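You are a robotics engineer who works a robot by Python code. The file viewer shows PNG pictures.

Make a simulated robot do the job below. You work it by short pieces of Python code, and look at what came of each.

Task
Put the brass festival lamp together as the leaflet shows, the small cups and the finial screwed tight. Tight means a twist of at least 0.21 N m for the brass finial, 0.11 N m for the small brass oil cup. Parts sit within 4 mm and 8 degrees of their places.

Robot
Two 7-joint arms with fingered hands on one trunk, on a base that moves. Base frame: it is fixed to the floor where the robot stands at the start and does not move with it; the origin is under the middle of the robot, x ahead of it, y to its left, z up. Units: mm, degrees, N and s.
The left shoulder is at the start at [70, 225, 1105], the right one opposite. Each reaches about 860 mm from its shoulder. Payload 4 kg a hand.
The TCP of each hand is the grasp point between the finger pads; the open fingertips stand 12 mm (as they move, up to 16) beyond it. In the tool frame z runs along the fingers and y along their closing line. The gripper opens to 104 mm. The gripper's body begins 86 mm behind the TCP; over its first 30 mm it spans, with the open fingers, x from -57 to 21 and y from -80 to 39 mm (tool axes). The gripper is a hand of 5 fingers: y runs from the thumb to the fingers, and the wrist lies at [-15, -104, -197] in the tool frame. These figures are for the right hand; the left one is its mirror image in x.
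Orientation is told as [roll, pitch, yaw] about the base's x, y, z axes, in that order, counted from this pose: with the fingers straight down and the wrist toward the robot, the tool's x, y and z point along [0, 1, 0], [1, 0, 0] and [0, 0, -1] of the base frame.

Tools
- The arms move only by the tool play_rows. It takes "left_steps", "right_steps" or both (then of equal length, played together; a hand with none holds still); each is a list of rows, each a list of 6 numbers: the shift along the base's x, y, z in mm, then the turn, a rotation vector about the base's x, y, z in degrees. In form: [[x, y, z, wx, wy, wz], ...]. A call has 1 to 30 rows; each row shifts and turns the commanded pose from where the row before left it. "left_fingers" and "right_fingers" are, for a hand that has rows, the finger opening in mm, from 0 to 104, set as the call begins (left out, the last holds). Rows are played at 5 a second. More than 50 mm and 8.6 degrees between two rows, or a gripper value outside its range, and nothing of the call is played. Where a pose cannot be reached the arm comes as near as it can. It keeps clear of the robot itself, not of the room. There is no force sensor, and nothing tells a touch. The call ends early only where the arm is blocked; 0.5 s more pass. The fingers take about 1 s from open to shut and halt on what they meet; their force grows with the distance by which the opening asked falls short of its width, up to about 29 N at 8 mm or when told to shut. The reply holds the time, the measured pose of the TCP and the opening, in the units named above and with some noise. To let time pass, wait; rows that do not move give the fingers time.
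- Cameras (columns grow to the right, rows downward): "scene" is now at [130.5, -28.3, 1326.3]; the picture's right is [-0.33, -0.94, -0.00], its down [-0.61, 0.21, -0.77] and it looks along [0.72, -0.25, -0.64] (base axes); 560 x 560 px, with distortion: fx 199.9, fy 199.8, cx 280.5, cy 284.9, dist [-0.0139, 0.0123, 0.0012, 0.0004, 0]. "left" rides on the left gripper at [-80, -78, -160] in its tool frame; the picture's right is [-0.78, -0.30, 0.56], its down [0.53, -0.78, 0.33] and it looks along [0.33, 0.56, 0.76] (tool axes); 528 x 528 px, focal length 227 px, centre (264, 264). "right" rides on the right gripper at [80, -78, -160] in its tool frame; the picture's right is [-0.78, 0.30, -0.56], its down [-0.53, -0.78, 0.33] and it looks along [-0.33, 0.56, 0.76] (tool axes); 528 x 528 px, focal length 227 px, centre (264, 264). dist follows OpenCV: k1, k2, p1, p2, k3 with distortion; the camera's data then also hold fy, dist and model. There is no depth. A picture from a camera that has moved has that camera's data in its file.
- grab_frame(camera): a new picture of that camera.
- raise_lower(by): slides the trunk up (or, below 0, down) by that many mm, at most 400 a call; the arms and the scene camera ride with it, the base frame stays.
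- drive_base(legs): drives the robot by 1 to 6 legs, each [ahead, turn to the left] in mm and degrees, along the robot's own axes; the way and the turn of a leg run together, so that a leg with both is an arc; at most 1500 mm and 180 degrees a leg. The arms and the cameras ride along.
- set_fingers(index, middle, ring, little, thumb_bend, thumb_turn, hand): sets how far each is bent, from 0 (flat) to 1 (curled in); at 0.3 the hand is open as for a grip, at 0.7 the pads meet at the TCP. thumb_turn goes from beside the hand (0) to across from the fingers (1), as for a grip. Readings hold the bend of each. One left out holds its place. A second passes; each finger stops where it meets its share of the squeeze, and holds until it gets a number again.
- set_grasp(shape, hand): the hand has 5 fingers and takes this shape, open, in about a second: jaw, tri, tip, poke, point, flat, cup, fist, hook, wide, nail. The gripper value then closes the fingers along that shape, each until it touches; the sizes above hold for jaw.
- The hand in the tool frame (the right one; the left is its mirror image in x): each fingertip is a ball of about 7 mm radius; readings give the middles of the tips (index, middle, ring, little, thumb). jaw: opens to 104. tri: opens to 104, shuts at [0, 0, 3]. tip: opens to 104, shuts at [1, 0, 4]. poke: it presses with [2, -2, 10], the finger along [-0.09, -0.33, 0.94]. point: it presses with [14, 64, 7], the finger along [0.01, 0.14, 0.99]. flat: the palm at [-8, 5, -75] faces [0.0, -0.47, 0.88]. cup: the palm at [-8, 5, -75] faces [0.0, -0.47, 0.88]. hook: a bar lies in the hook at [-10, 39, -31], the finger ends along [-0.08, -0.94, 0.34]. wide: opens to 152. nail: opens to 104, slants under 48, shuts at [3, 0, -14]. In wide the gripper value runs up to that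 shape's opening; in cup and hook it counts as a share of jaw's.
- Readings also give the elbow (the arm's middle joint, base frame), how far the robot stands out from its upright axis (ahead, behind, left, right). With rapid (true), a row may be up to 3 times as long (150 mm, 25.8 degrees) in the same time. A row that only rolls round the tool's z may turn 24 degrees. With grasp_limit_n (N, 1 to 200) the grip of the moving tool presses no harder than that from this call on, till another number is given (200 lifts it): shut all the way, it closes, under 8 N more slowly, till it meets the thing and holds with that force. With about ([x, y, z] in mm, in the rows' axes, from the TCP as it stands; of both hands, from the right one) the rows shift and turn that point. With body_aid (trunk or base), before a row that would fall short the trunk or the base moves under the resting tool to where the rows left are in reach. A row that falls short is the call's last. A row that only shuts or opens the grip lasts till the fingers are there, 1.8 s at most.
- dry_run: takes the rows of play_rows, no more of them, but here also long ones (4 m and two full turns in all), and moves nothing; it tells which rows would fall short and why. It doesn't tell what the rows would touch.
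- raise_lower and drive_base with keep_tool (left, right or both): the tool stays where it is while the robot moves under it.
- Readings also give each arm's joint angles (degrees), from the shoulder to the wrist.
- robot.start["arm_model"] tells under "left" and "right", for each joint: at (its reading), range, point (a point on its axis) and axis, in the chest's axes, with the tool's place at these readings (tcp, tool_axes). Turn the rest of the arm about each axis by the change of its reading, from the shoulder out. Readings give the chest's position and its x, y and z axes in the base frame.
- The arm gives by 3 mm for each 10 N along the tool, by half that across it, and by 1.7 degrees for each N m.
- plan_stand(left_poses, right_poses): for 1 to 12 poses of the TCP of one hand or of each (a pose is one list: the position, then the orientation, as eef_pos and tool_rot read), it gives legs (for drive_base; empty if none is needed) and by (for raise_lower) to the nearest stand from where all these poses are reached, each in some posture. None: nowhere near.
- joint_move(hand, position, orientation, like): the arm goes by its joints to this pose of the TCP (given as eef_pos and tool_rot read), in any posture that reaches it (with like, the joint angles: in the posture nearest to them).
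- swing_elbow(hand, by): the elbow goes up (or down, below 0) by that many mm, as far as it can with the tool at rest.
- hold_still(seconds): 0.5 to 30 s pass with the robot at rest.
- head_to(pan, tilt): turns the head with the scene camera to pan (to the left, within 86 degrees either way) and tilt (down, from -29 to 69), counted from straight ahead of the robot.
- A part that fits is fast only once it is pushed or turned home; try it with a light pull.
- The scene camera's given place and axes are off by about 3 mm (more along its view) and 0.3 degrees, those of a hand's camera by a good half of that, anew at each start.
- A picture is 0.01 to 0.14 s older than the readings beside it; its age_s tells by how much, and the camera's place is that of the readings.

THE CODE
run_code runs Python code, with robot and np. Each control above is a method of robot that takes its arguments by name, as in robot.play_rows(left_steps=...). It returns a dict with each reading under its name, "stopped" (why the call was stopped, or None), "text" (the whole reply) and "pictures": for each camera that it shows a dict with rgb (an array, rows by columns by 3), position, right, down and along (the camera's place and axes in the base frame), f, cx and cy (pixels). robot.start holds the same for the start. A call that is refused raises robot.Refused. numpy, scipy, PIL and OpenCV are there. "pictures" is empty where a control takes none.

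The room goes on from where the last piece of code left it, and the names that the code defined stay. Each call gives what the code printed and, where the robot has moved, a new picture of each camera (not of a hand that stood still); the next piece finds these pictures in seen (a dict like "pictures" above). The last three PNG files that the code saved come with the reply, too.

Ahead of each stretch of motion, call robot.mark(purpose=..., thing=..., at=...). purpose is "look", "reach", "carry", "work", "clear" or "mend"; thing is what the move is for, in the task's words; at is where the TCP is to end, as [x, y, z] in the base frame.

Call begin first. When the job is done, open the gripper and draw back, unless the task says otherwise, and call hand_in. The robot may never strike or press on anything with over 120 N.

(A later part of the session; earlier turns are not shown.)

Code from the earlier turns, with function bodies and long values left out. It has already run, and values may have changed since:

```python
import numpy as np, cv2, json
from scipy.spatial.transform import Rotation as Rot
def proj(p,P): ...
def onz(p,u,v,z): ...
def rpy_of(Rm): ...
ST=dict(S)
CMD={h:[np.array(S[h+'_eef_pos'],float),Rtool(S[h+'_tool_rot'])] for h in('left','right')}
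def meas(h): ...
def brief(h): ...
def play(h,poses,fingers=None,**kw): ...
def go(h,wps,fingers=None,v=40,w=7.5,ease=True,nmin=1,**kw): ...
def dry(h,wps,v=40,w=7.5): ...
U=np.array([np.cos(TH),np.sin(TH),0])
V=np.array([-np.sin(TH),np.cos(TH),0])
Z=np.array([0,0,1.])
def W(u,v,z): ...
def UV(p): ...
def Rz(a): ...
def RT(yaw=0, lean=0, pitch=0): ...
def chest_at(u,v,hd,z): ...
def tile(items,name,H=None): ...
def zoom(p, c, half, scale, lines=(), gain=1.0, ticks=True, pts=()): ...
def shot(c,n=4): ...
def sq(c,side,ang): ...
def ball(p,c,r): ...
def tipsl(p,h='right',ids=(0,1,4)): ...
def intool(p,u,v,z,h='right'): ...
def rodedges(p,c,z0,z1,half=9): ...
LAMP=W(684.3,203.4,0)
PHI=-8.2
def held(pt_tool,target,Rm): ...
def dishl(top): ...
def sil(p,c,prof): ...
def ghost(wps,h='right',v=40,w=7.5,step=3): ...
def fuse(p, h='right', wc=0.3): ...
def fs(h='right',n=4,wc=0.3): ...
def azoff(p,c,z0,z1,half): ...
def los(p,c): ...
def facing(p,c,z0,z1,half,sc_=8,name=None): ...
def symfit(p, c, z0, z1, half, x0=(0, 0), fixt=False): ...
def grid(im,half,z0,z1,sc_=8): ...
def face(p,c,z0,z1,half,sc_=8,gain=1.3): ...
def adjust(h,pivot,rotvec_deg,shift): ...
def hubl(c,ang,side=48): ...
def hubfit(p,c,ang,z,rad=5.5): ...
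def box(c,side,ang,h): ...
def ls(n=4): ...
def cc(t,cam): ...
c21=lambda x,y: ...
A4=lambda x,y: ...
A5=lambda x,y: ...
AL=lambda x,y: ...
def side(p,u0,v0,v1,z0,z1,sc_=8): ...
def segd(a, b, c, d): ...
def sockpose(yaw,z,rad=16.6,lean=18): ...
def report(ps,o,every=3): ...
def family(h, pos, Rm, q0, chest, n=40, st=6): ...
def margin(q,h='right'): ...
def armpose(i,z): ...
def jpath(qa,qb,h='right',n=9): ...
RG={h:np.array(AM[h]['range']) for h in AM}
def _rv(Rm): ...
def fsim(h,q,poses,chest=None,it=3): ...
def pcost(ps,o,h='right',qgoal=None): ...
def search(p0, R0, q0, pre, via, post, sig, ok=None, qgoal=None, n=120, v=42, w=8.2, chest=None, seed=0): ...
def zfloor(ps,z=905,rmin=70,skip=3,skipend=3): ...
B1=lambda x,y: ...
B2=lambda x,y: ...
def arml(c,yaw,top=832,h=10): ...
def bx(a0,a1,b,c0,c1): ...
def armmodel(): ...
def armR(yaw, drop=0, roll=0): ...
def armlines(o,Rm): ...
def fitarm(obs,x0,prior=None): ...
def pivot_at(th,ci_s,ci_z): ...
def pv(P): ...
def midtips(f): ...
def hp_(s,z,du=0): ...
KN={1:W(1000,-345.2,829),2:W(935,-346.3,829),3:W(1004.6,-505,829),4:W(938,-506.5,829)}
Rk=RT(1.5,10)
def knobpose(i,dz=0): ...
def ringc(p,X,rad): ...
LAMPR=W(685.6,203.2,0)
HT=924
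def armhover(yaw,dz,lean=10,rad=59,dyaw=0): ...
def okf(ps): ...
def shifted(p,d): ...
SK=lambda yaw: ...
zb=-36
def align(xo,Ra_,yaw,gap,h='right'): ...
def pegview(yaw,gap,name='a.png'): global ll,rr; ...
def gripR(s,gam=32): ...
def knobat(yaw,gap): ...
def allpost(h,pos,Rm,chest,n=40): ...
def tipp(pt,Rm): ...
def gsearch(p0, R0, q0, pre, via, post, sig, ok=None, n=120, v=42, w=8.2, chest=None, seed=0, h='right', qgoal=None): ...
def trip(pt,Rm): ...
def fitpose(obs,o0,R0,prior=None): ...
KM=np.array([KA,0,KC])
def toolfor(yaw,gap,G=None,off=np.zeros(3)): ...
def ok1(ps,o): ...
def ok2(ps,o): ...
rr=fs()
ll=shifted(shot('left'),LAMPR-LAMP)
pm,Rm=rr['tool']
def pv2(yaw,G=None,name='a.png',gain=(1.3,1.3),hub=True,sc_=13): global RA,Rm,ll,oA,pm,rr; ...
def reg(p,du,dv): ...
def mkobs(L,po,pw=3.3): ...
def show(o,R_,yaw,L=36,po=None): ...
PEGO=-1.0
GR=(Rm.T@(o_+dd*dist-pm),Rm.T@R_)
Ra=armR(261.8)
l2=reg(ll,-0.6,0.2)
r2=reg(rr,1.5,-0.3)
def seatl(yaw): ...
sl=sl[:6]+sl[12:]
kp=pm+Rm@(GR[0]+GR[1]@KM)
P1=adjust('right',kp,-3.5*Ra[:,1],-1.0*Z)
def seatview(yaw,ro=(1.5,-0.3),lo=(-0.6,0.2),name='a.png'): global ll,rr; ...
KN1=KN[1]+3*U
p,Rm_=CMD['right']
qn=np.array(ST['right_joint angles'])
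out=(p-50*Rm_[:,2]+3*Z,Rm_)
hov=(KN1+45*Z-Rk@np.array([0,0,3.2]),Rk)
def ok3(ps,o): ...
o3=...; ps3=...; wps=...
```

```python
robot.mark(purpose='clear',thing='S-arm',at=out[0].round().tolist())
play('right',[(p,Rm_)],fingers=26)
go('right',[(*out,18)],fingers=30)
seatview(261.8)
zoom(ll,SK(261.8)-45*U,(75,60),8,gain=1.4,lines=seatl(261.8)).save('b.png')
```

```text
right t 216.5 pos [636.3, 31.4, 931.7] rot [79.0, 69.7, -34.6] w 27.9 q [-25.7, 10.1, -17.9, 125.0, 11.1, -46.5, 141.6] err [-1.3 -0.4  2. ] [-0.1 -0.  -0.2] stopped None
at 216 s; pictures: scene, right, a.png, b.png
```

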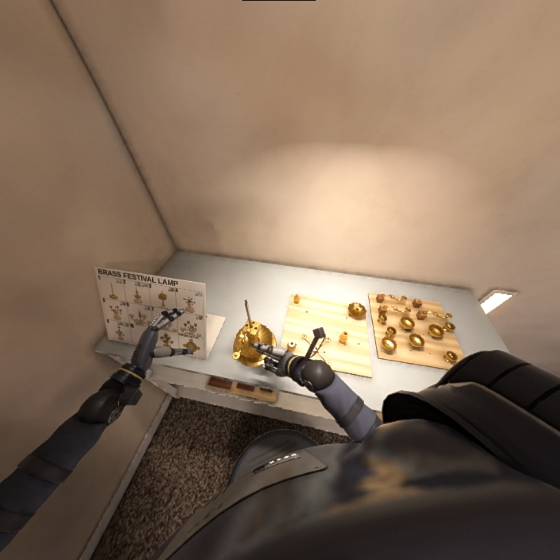

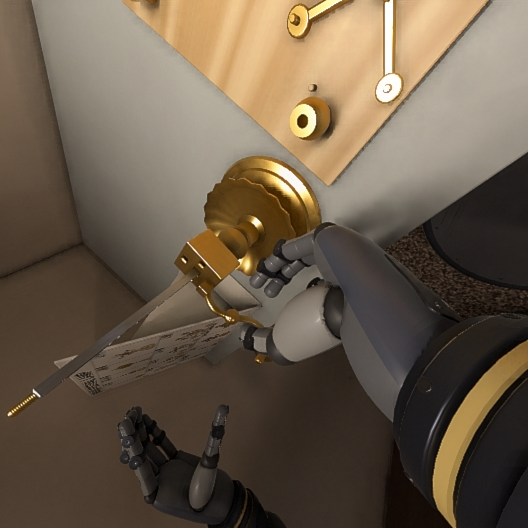

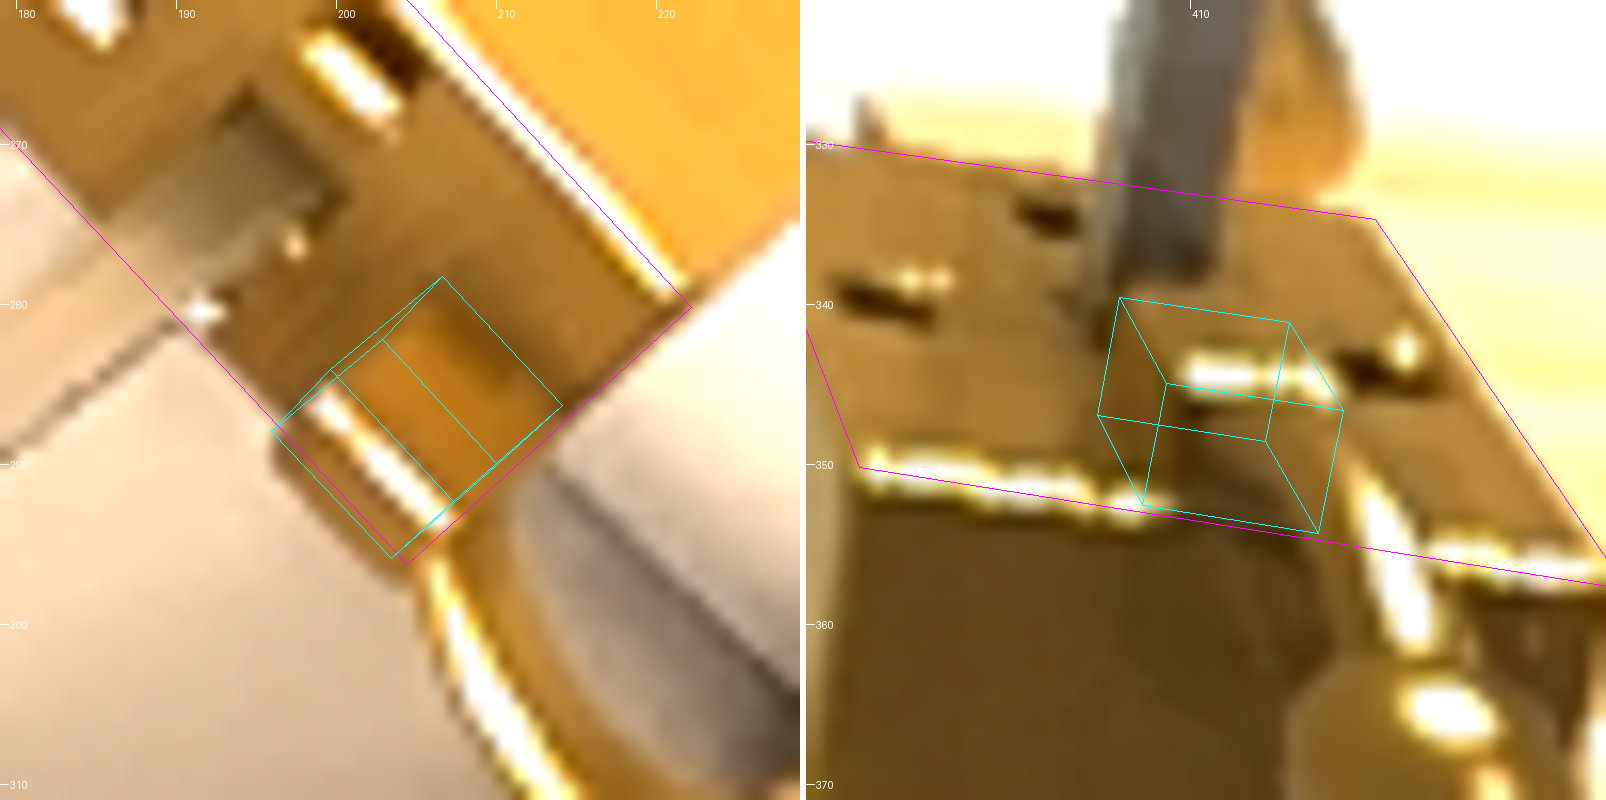

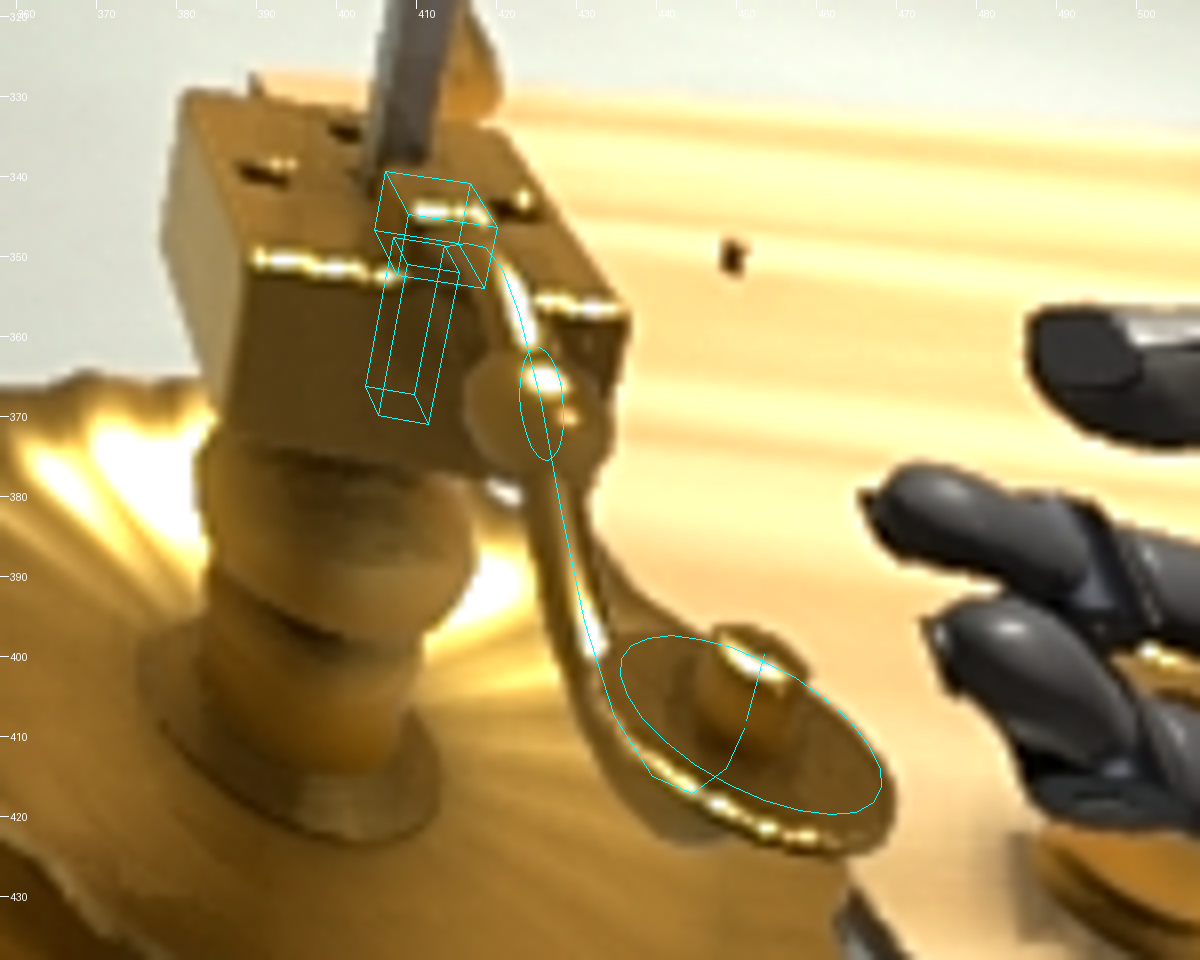

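```python
robot.mark(purpose='reach',thing='S-arm',at=hov[0].round().tolist())
go('right',wps[1:],fingers=30,v=42,w=8.2)
rr=fs();sc=shot('scene')
def rackl(kn,yaw=2):
    Ra=armR(yaw);return armlines(kn-Ra@KM,Ra)
zoom(rr,KN1,(70,65),8,gain=1.3,lines=rackl(KN1)+rackl(KN[2]+3*U)+[(l,1) for l in tipsl(rr)]).save('a.png')
```

```text
right t 221.2 pos [908.3, -542.2, 881.3] rot [9.8, 0.2, -10.1] w 28.0 q [6.9, 67.5, -18.0, 52.3, 92.0, -32.1, -5.6] err [-2.8  1.4  4.1] [-0.2  0.2  0.2] stopped None
at 221 s; pictures: scene, right, a.png
```

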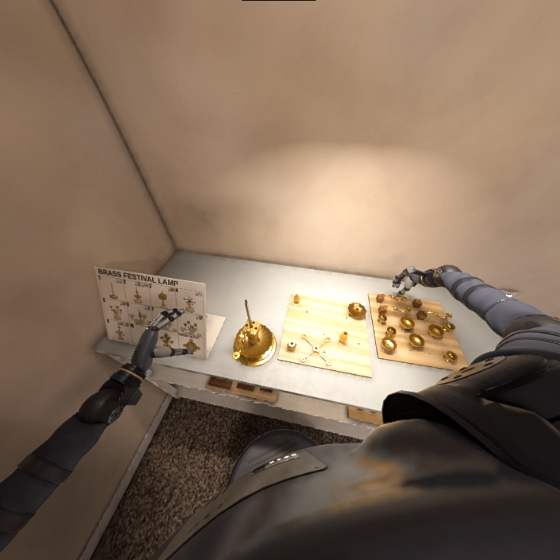

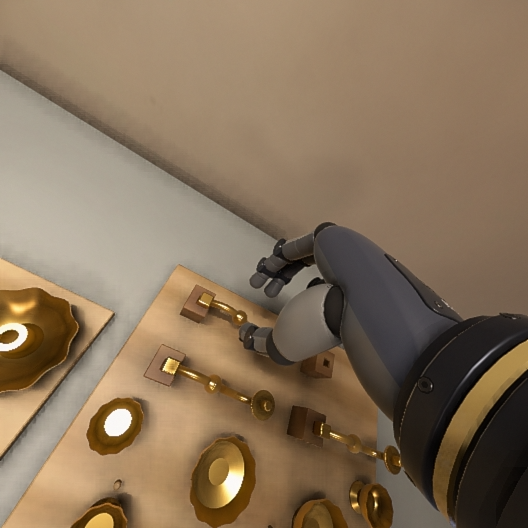

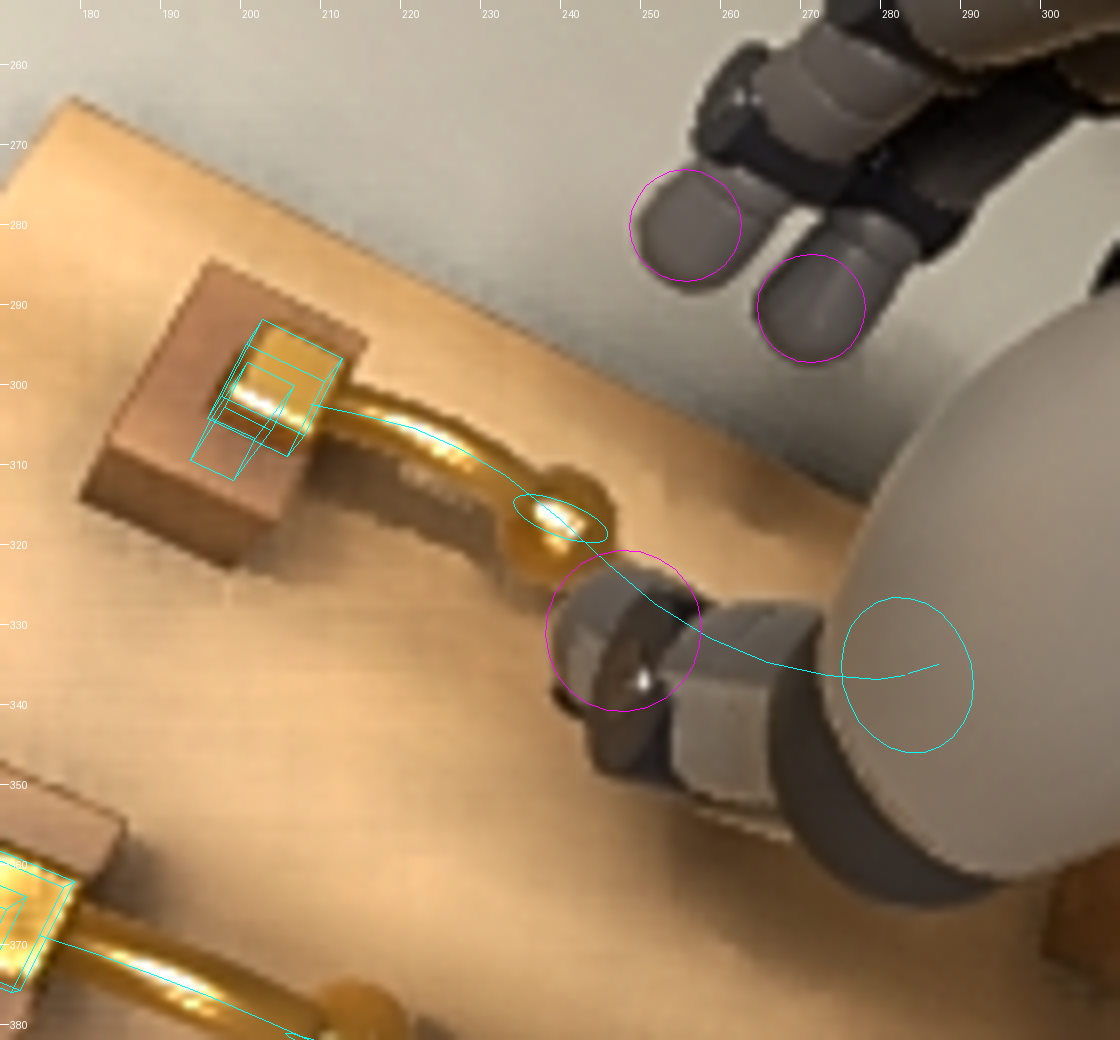

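```python
rr=fs(wc=0);rH=rr
k1=onz(rr,239.5,317.2,829);k2=onz(rr,213.6,382.3,829);print(UV(k1),UV(k2),UV(onz(rr,205,299.7,833)))
tg=k1-Rk@np.array([0,0,3.6])+W(2.0,-1.0,-3.0)
robot.mark(purpose='reach',thing='S-arm',at=tg.round().tolist())
go('right',[(tg+12*Z,Rk,16),(tg,Rk,7)],fingers=28)
rr=fs(wc=0);pm,Rm=rr['tool']
print('knob in tool',Rm.T@(k1-pm),ST['right_fingertips'])
zoom(rr,k1,(50,45),10,gain=1.3,lines=[ball(rr,k1,7.8)]+[(l,1) for l in tipsl(rr)]).save('a.png')
```

```text
[1002.2 -344.8  829. ] [ 938.7 -346.7  829. ] [1000.3 -304.9  833. ]
right t 222.8 pos [911.8, -544.1, 832.0] rot [9.8, 0.2, -10.2] w 27.2 q [14.6, 58.6, -17.2, 39.1, 92.8, -32.7, -19.0] err [-0.4  0.4  2.5] [-0.2  0.2  0.1] stopped None
knob in tool [ 0.9 -1.5  3.2] [[9.1, 21.2, 3.2], [-9.1, 20.6, 4.6], [-24.8, -7.2, -55.3], [-36.0, -8.4, -61.7], [-0.8, -21.7, 3.2]]
at 223 s; pictures: scene, right, a.png
```

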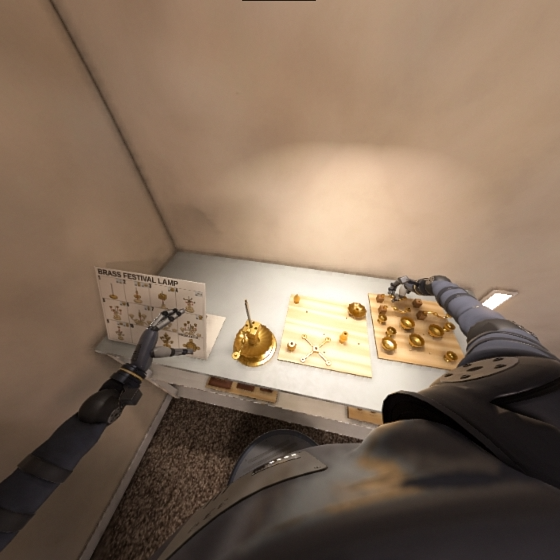

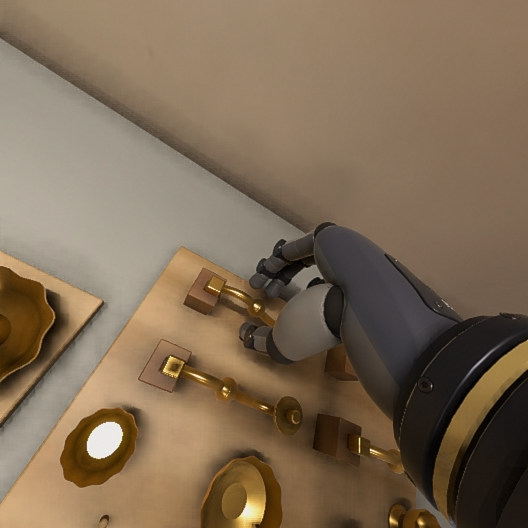

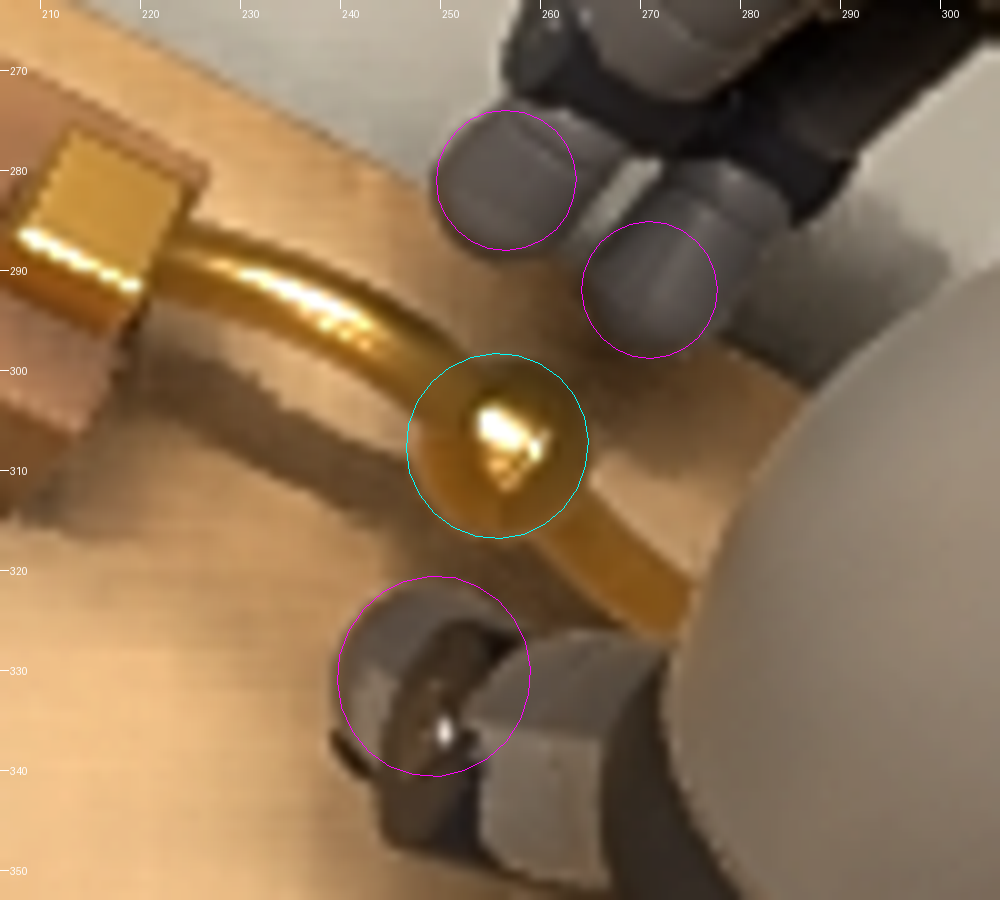

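```python
play('right',[tuple(CMD['right'])],fingers=0,grasp_limit_n=12);brief('right')
rr=fs(wc=0);pm,Rm=rr['tool'];print(ST['right_fingertips'])
zoom(rr,k1,(55,45),10,gain=1.3,lines=[ball(rr,k1,7.8)]+[(l,1) for l in tipsl(rr)]).save('a.png')
Ra0=armR(2.7);GT=(np.array([-.5,-1,3.6])-Rk.T@Ra0@KM,Rk.T@Ra0)
for cz in(1280,1320,1355):
  ch=chest_at(238,-1,32.6,cz)
  for yaw in(171.8,):
    for q,pts in allpost('right',*toolfor(yaw,-26,GT),ch,30):
        m=np.minimum(q-RG['right'][:,0],RG['right'][:,1]-q).min()
        if m>2 and q[5]<0:print(cz,yaw,q.round(),'elb',pts[3].round(),'wr',pts[5].round(),round(m))
```

```text
right t 224.1 pos [911.5, -544.4, 832.0] rot [9.8, 0.2, -10.2] w 7.5 q [14.5, 58.6, -17.2, 39.1, 92.8, -32.6, -19.0] err [-0.7  0.1  2.5] [-0.2  0.2  0.1] stopped None
[[8.7, 11.0, 3.3], [-8.0, 11.9, 4.3], [-24.9, -6.4, -58.1], [-35.4, -8.6, -64.3], [-0.8, -10.5, 2.4]]
1280 171.8 [  65.    3.  -64.   44.   90. -104.  -96.] elb [ 673.   11. 1149.] wr [ 804.  292. 1126.] 11
1280 171.8 [ 78.   5. -98.  44. 123. -91. -99.] elb [ 694.   13. 1206.] wr [ 804.  292. 1126.] 24
1320 171.8 [  57.   -5.  -38.   37.   60. -109. -104.] elb [ 633.   34. 1153.] wr [ 804.  292. 1126.] 6
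1320 171.8 [  64.    1.  -67.   37.   90. -100. -101.] elb [ 662.   21. 1181.] wr [ 804.  292. 1126.] 15
1320 171.8 [  75.    2. -101.   37.  124.  -89. -105.] elb [ 680.   26. 1228.] wr [ 804.  292. 1126.] 25
1355 171.8 [  57.   -8.  -36.   26.   56. -105. -110.] elb [ 624.   47. 1192.] wr [ 804.  292. 1126.] 10
1355 171.8 [  56.  -21.   24.   26.   -8. -110. -124.] elb [ 584.   84. 1195.] wr [ 804.  292. 1126.] 2
1355 171.8 [  63.   -3.  -69.   26.   90.  -97. -108.] elb [ 647.   39. 1213.] wr [ 804.  292. 1126.] 18
1355 171.8 [  71.   -3. -105.   26.  126.  -89. -111.] elb [ 659.   44. 1245.] wr [ 804.  292. 1126.] 20
at 224 s; pictures: scene, right, a.png
```

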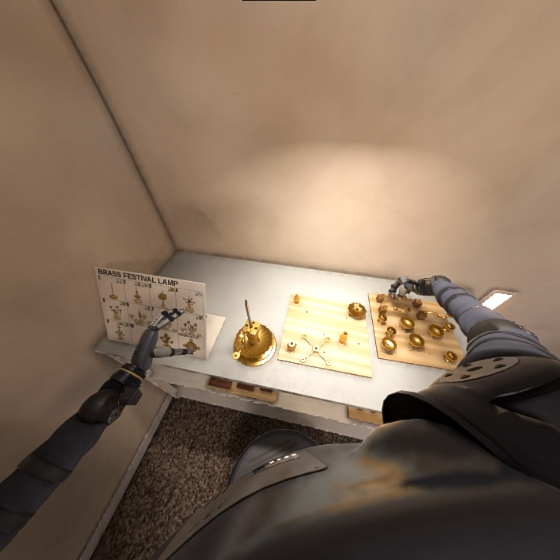

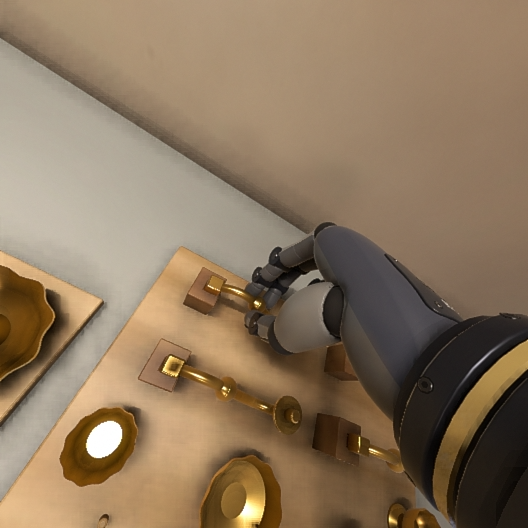

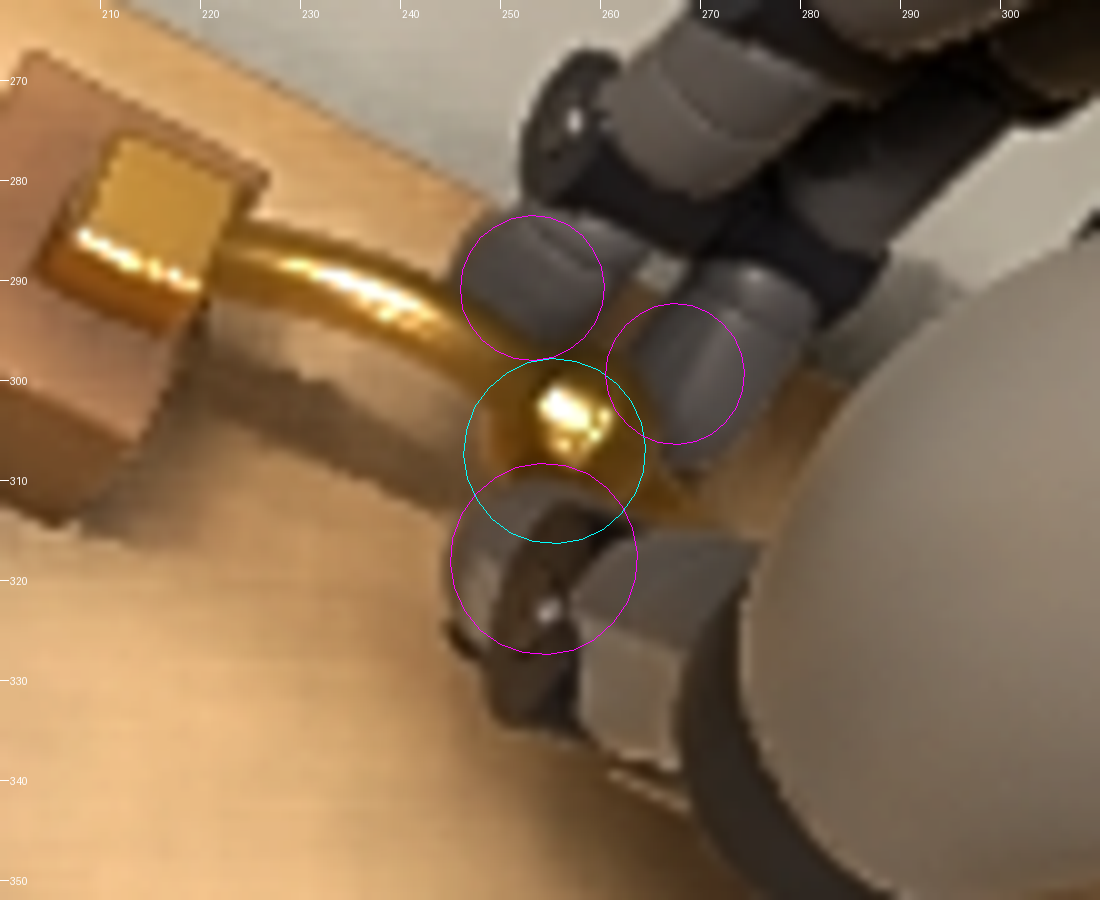

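```python
p0=CMD['right'][0]+W(-1.0,0,0)
robot.mark(purpose='carry',thing='S-arm',at=(p0+55*Z).round().tolist())
play('right',[(p0+z*Z,Rk) for z in(3,7,12,18,25,33,43,55)]);brief('right')
rr=fs(wc=0);pm,Rm=rr['tool'];print(ST['right_fingertips'])
oA,RA=pm+Rm@GT[0],Rm@GT[1]
zoom(rr,(245,310),(55,50),10,gain=1.3,lines=armlines(oA,RA)).save('a.png')
```

```text
right t 226.1 pos [910.6, -543.5, 885.1] rot [9.8, 0.2, -10.2] w 6.7 q [7.1, 68.4, -18.9, 52.8, 92.6, -32.1, -5.0] err [-0.6  0.8  0.6] [-0.2  0.2  0.1] stopped None
[[10.2, 11.2, 3.4], [-9.6, 9.8, 3.4], [-24.3, -5.1, -64.9], [-37.4, -5.9, -70.5], [1.1, -11.0, 3.4]]
at 226 s; pictures: scene, right, a.png
```

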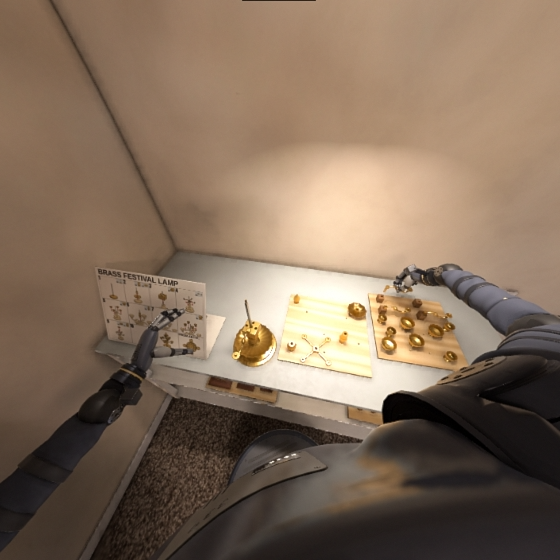

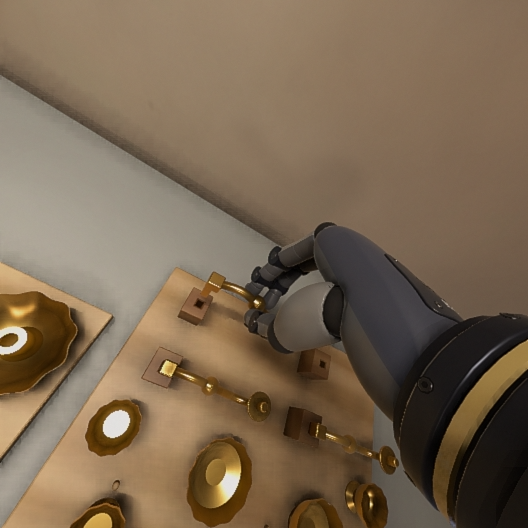

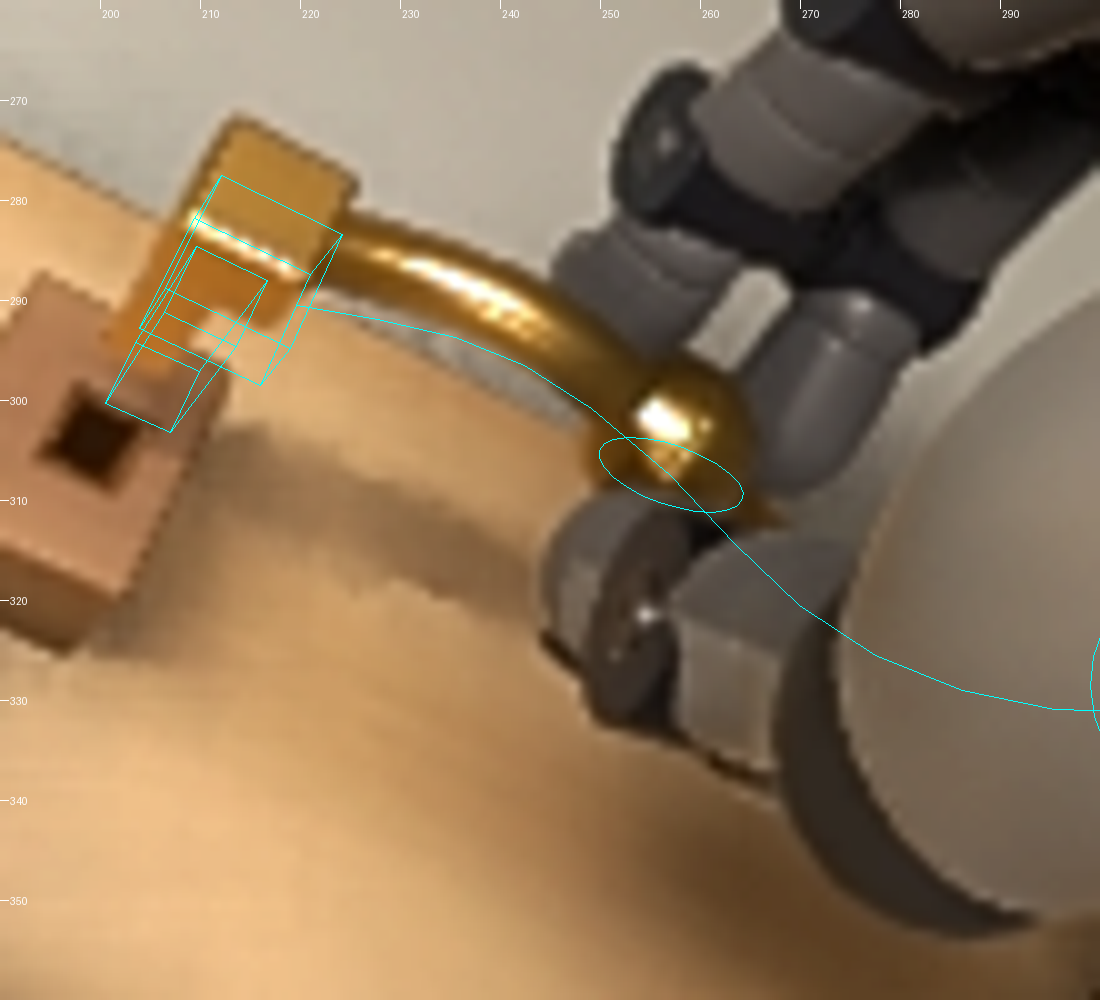

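```python
def topobs(p,pts,s=.7):
    M=[(-5.5,5.5,0),(5.5,5.5,0),(-5.5,-5.5,0),(5.5,-5.5,0),(PEGO-3.3,-3.3,-36),(PEGO+3.3,-3.3,-36),tuple(KM)]
    return [(p,m,*q,s) for m,q in zip(M,pts) if q is not None]
def fitgrip(pts):
    global oA,RA
    R0=Rm@GT[1]
    oA,RA,e=fitpose(topobs(rr,pts),pm+Rm@GT[0],R0,lambda o,R_:np.r_[((Rm.T@(o+R_@KM-pm))[2]-3)/1.0,Rot.from_matrix(R_@R0.T).as_rotvec()*57.3/5])
    print(e.round(1));print('knob',Rm.T@(oA+RA@KM-pm),'rot',np.degrees(Rot.from_matrix(R0.T@RA).as_rotvec()))
    return (Rm.T@(oA-pm),Rm.T@RA)
GR=fitgrip([(213.6,271.2),(226,278),(209,281.5),(221.5,287.5),(200.5,294),(206.5,297.7),(256.8,303.5)])
zoom(rr,(235,295),(40,35),12,gain=1.3,lines=armlines(oA,RA)).save('a.png')
def circ_wp(yaw,rad,gap,G=None):
    Ra=armR(yaw);p,Rt=toolfor(yaw,gap,G);return (p+Ra[:,0]*rad,Rt)
qn=np.array(ST['right_joint angles'])
post=[circ_wp(110,25,30),circ_wp(140,16,28),circ_wp(160,10,22),circ_wp(171.8,3,12)]
def ok4(ps,o):
    P=np.array([p for p,_ in ps]);return np.clip(935-P[3:-3,2],0,None).sum()*2+np.linalg.norm(np.diff(P,axis=0),axis=1).sum()*0.05+np.clip(80-np.linalg.norm((P-LAMP)[:,:2],axis=1)[:-8],0,None).sum()*3
wps,ps3,o3=gsearch(*CMD['right'],qn,[],[(W(960,-280,950),RT(10,10)),(W(830,20,985),RT(60,12))],post,(25,10),ok4,n=120,seed=1,qgoal=np.array([72,2,-92,40,115,-92,-103.]))
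report(ps3,o3,2)
```

```text
[ 1.2 -0.4  0.2 -0.9 -0.6  0.2 -1.   1.  -0.3  0.4  0.2 -0.1  0.6 -0.2  0.3  0.6  0.2 -0.3]
knob [0.9 2.6 3.3] rot [-1.6  2.6 -1.7]
cost 99.0 rows 28
[ 998. -328.  893.] yaw 2 [  8.  71. -24.  59.  83. -31.   8.] elb [ 615. -395. 1210.] fore-rod 595 cam-rod 529 e 0.0
[ 979. -255.  926.] yaw 3 [ 20.  72. -33.  78.  52. -52.  36.] elb [ 631. -385. 1219.] fore-rod 505 cam-rod 429 e 0.0
[ 952. -183.  949.] yaw 15 [ 15.  76. -33.  94.  44. -47.  43.] elb [ 623. -398. 1236.] fore-rod 445 cam-rod 356 e 0.1
[ 923. -112.  971.] yaw 28 [ 10.  78. -32. 105.  34. -38.  49.] elb [ 617. -405. 1243.] fore-rod 403 cam-rod 302 e 0.0
[895. -41. 993.] yaw 41 [  8.  75. -30. 112.  22. -31.  51.] elb [ 615. -402. 1228.] fore-rod 366 cam-rod 263 e 0.0
[ 866.   30. 1015.] yaw 55 [ 11.  70. -32. 115.  16. -24.  45.] elb [ 617. -388. 1199.] fore-rod 331 cam-rod 231 e 0.0
[ 840.   88. 1023.] yaw 69 [ 30.  68. -51. 113.  28. -18.  31.] elb [ 647. -363. 1206.] fore-rod 299 cam-rod 209 e 0.2
[ 819.  130. 1013.] yaw 81 [ 61.  64. -82. 107.  68. -20.  -3.] elb [ 694. -318. 1243.] fore-rod 270 cam-rod 188 e 0.0
[ 797.  171. 1003.] yaw 93 [ 70.  54. -87.  96.  96. -32. -29.] elb [ 723. -259. 1247.] fore-rod 237 cam-rod 162 e 0.2
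[775. 212. 994.] yaw 105 [ 72.  40. -87.  82. 108. -49. -43.] elb [ 737. -184. 1239.] fore-rod 208 cam-rod 132 e 0.0
[756. 239. 989.] yaw 120 [ 73.  30. -85.  69. 114. -62. -57.] elb [ 736. -122. 1233.] fore-rod 196 cam-rod 121 e 0.0
[740. 255. 988.] yaw 136 [ 73.  21. -85.  59. 117. -74. -72.] elb [ 727.  -74. 1231.] fore-rod 186 cam-rod 119 e 0.0
[722. 264. 984.] yaw 152 [ 74.  13. -86.  49. 117. -84. -86.] elb [ 712.  -30. 1231.] fore-rod 168 cam-rod 116 e 0.0
[702. 265. 975.] yaw 168 [ 74.   6. -88.  43. 116. -92. -99.] elb [ 695.    5. 1230.] fore-rod 145 cam-rod 110 e 0.0
[697. 264. 971.] yaw 172 [  74.    5.  -88.   42.  115.  -94. -102.] elb [ 691.   11. 1229.] fore-rod 139 cam-rod 107 e 0.0
at 226 s; pictures: a.png
```

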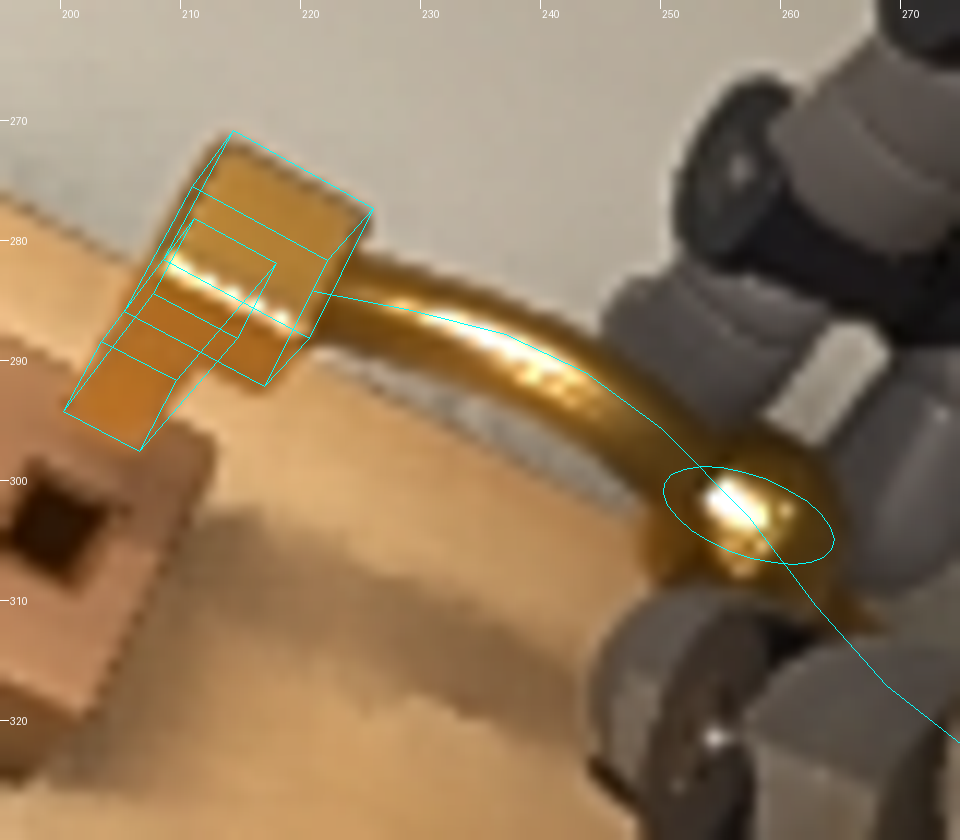

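```python
r=dry('right',wps+[toolfor(171.8,-26)],42,8.2)
pl,Rl=meas('left')
print([UV(pl+Rl@t).round().tolist() for t in ST['left_fingertips']])
```

```text
every row is in reach
right fingertips at the last pose, as now bent (base frame): [[719.0, 107.0, 933.0], [727.0, 124.0, 931.0], [750.0, 142.0, 996.0], [756.0, 153.0, 1001.0], [743.0, 109.0, 932.0]]
[[632.0, 383.0, 1040.0], [635.0, 397.0, 1030.0], [634.0, 412.0, 1023.0], [620.0, 431.0, 1021.0], [552.0, 342.0, 966.0]]
at 226 s; pictures: scene
```

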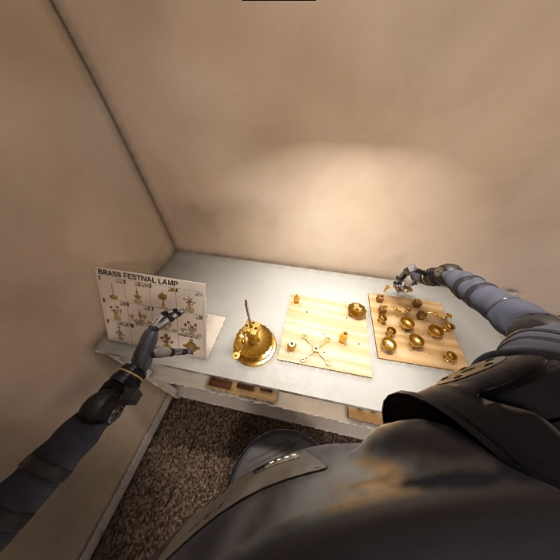

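```python
robot.mark(purpose='carry',thing='S-arm',at=wps[-1][0].round().tolist())
go('right',wps,v=42,w=8.2)
pv2(171.8)
```

```text
right t 232.1 pos [734.9, 115.1, 973.3] rot [7.2, -1.5, 160.8] w 6.2 q [71.8, 5.9, -82.0, 43.9, 109.4, -95.8, -100.6] err [-1.6 -1.1  1.9] [ 0.2 -0.1  0.2] stopped None
at 232 s; pictures: scene, right, a.png, b.png
```

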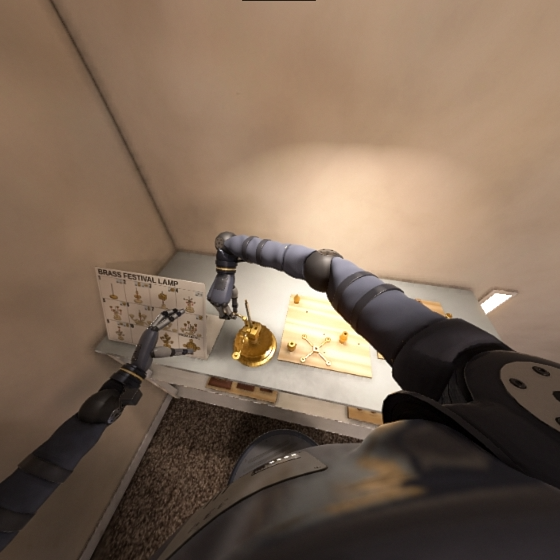

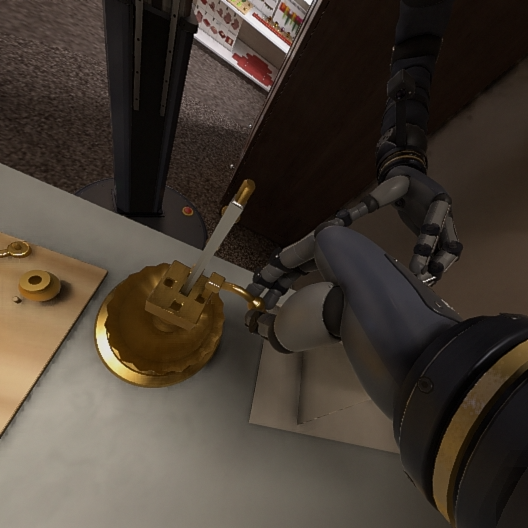

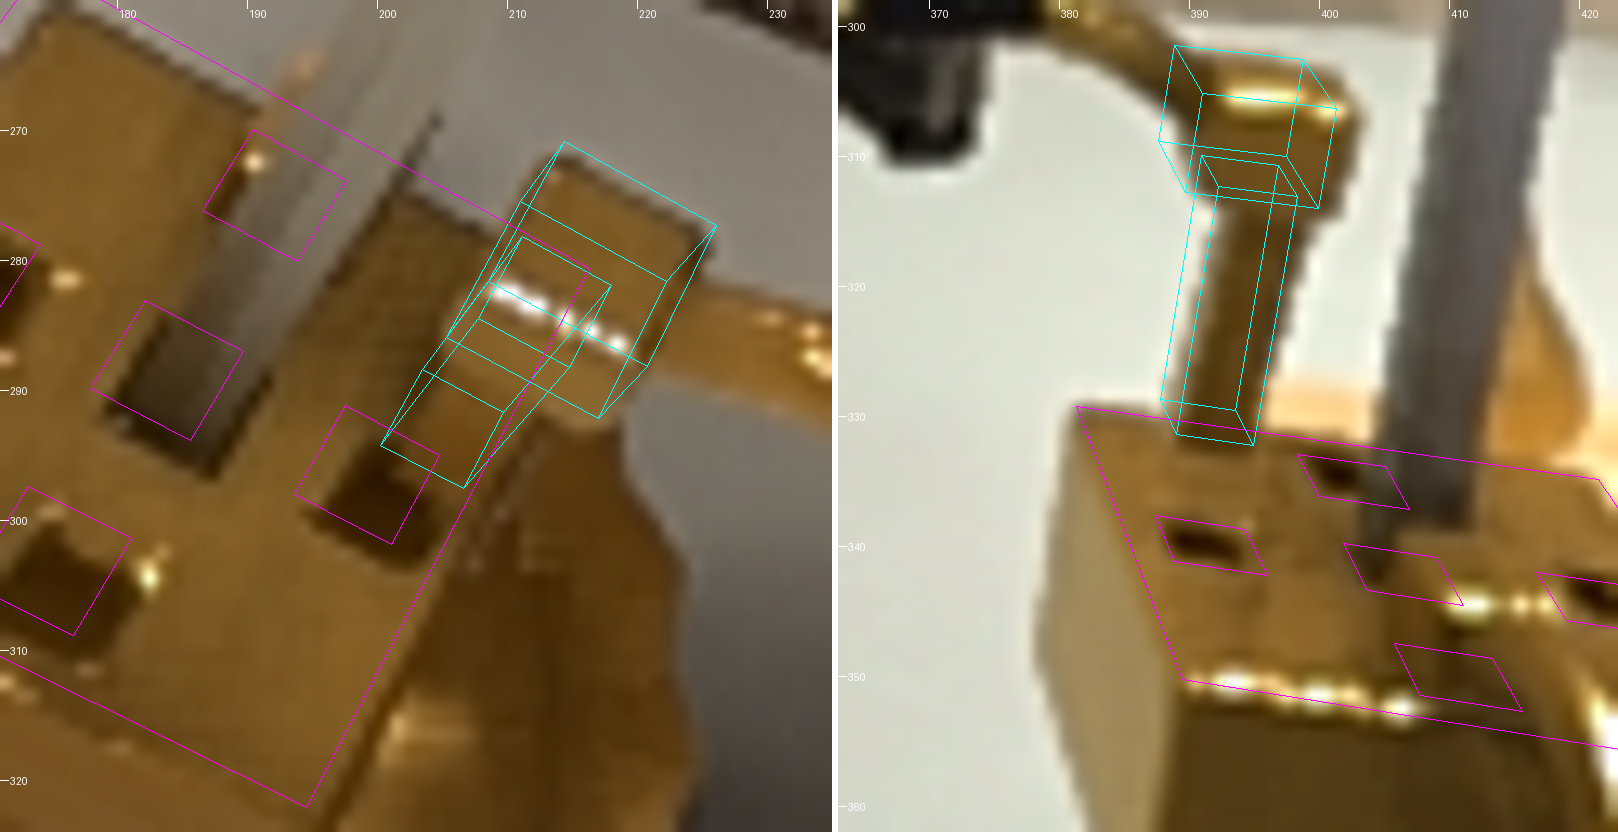

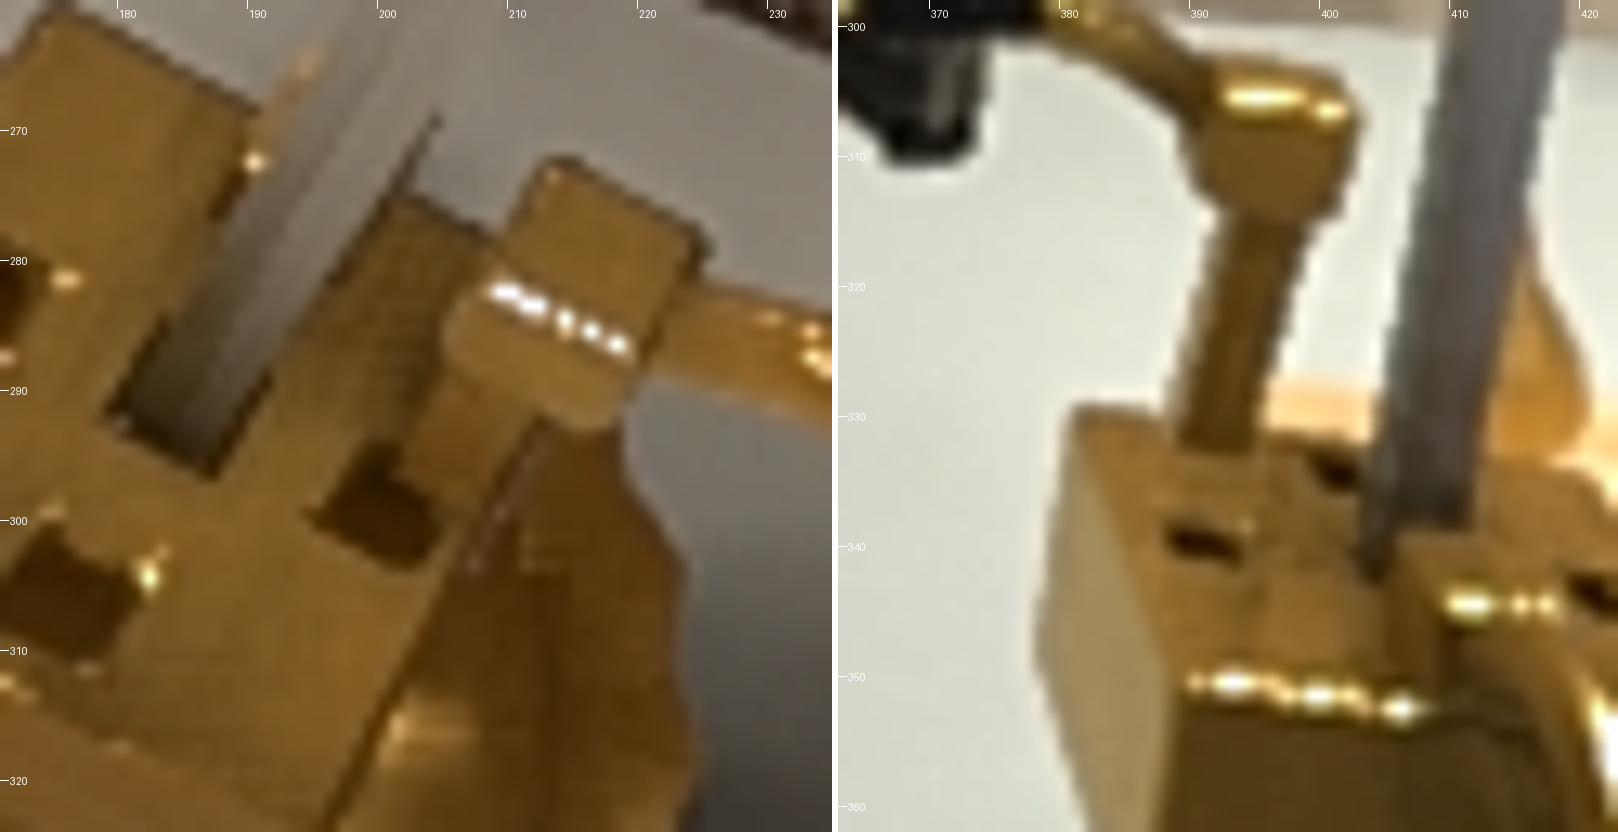

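```python
r2,l2=reg(rr,.8,2.3),reg(ll,-.4,0)
def obsl(p,L,s=.7): return [(p,m,u,v,s) for m,u,v in L]
po=PEGO
ob=topobs(r2,[(213.3,271.5),(225.8,278),(208,281.8),(220,288),(201,295.5),(206.7,298.7),(256.8,303.7)])+obsl(r2,[((-5.5,-5.5,-10),204.5,287.3),((5.5,-5.5,-10),217,293.8)])+obsl(l2,[((-5.5,5.5,0),403.3,306.7),((-5.5,-5.5,0),401.2,303.3),((-5.5,5.5,-10),401.7,314.8),((5.5,5.5,-10),391.3,313.7)])+obsl(l2,[((po+3.3,3.3,-36),389,332.3),((po-3.3,3.3,-36),394.8,333)],.5)
o_,R_,e=fitpose(ob,oA,RA);print(e.round(1));show(o_,R_,171.8)
zoom(l2,o_+R_@np.array([45,0,-10]),(60,35),12,gain=1.5,lines=armlines(o_,R_)).save('a.png')
```

```text
[ 0.3 -0.1 -0.7 -0.3 -0.7  0.3 -0.3  0.7 -0.3  0.3  0.7  0.4  0.4 -0.   0.4 -0.9 -0.6 -1.4 -0.5  0.9 -1.2  0.2 -0.8  0.2 -0.6 -0.5  0.4 -0.7  0.7  0. ]
tip in socket frame (a,b,z) [ 1.6  1.1 13. ] rot err about a,b,z [-0.2 -2.5 -0.2]
at 232 s; pictures: a.png
```

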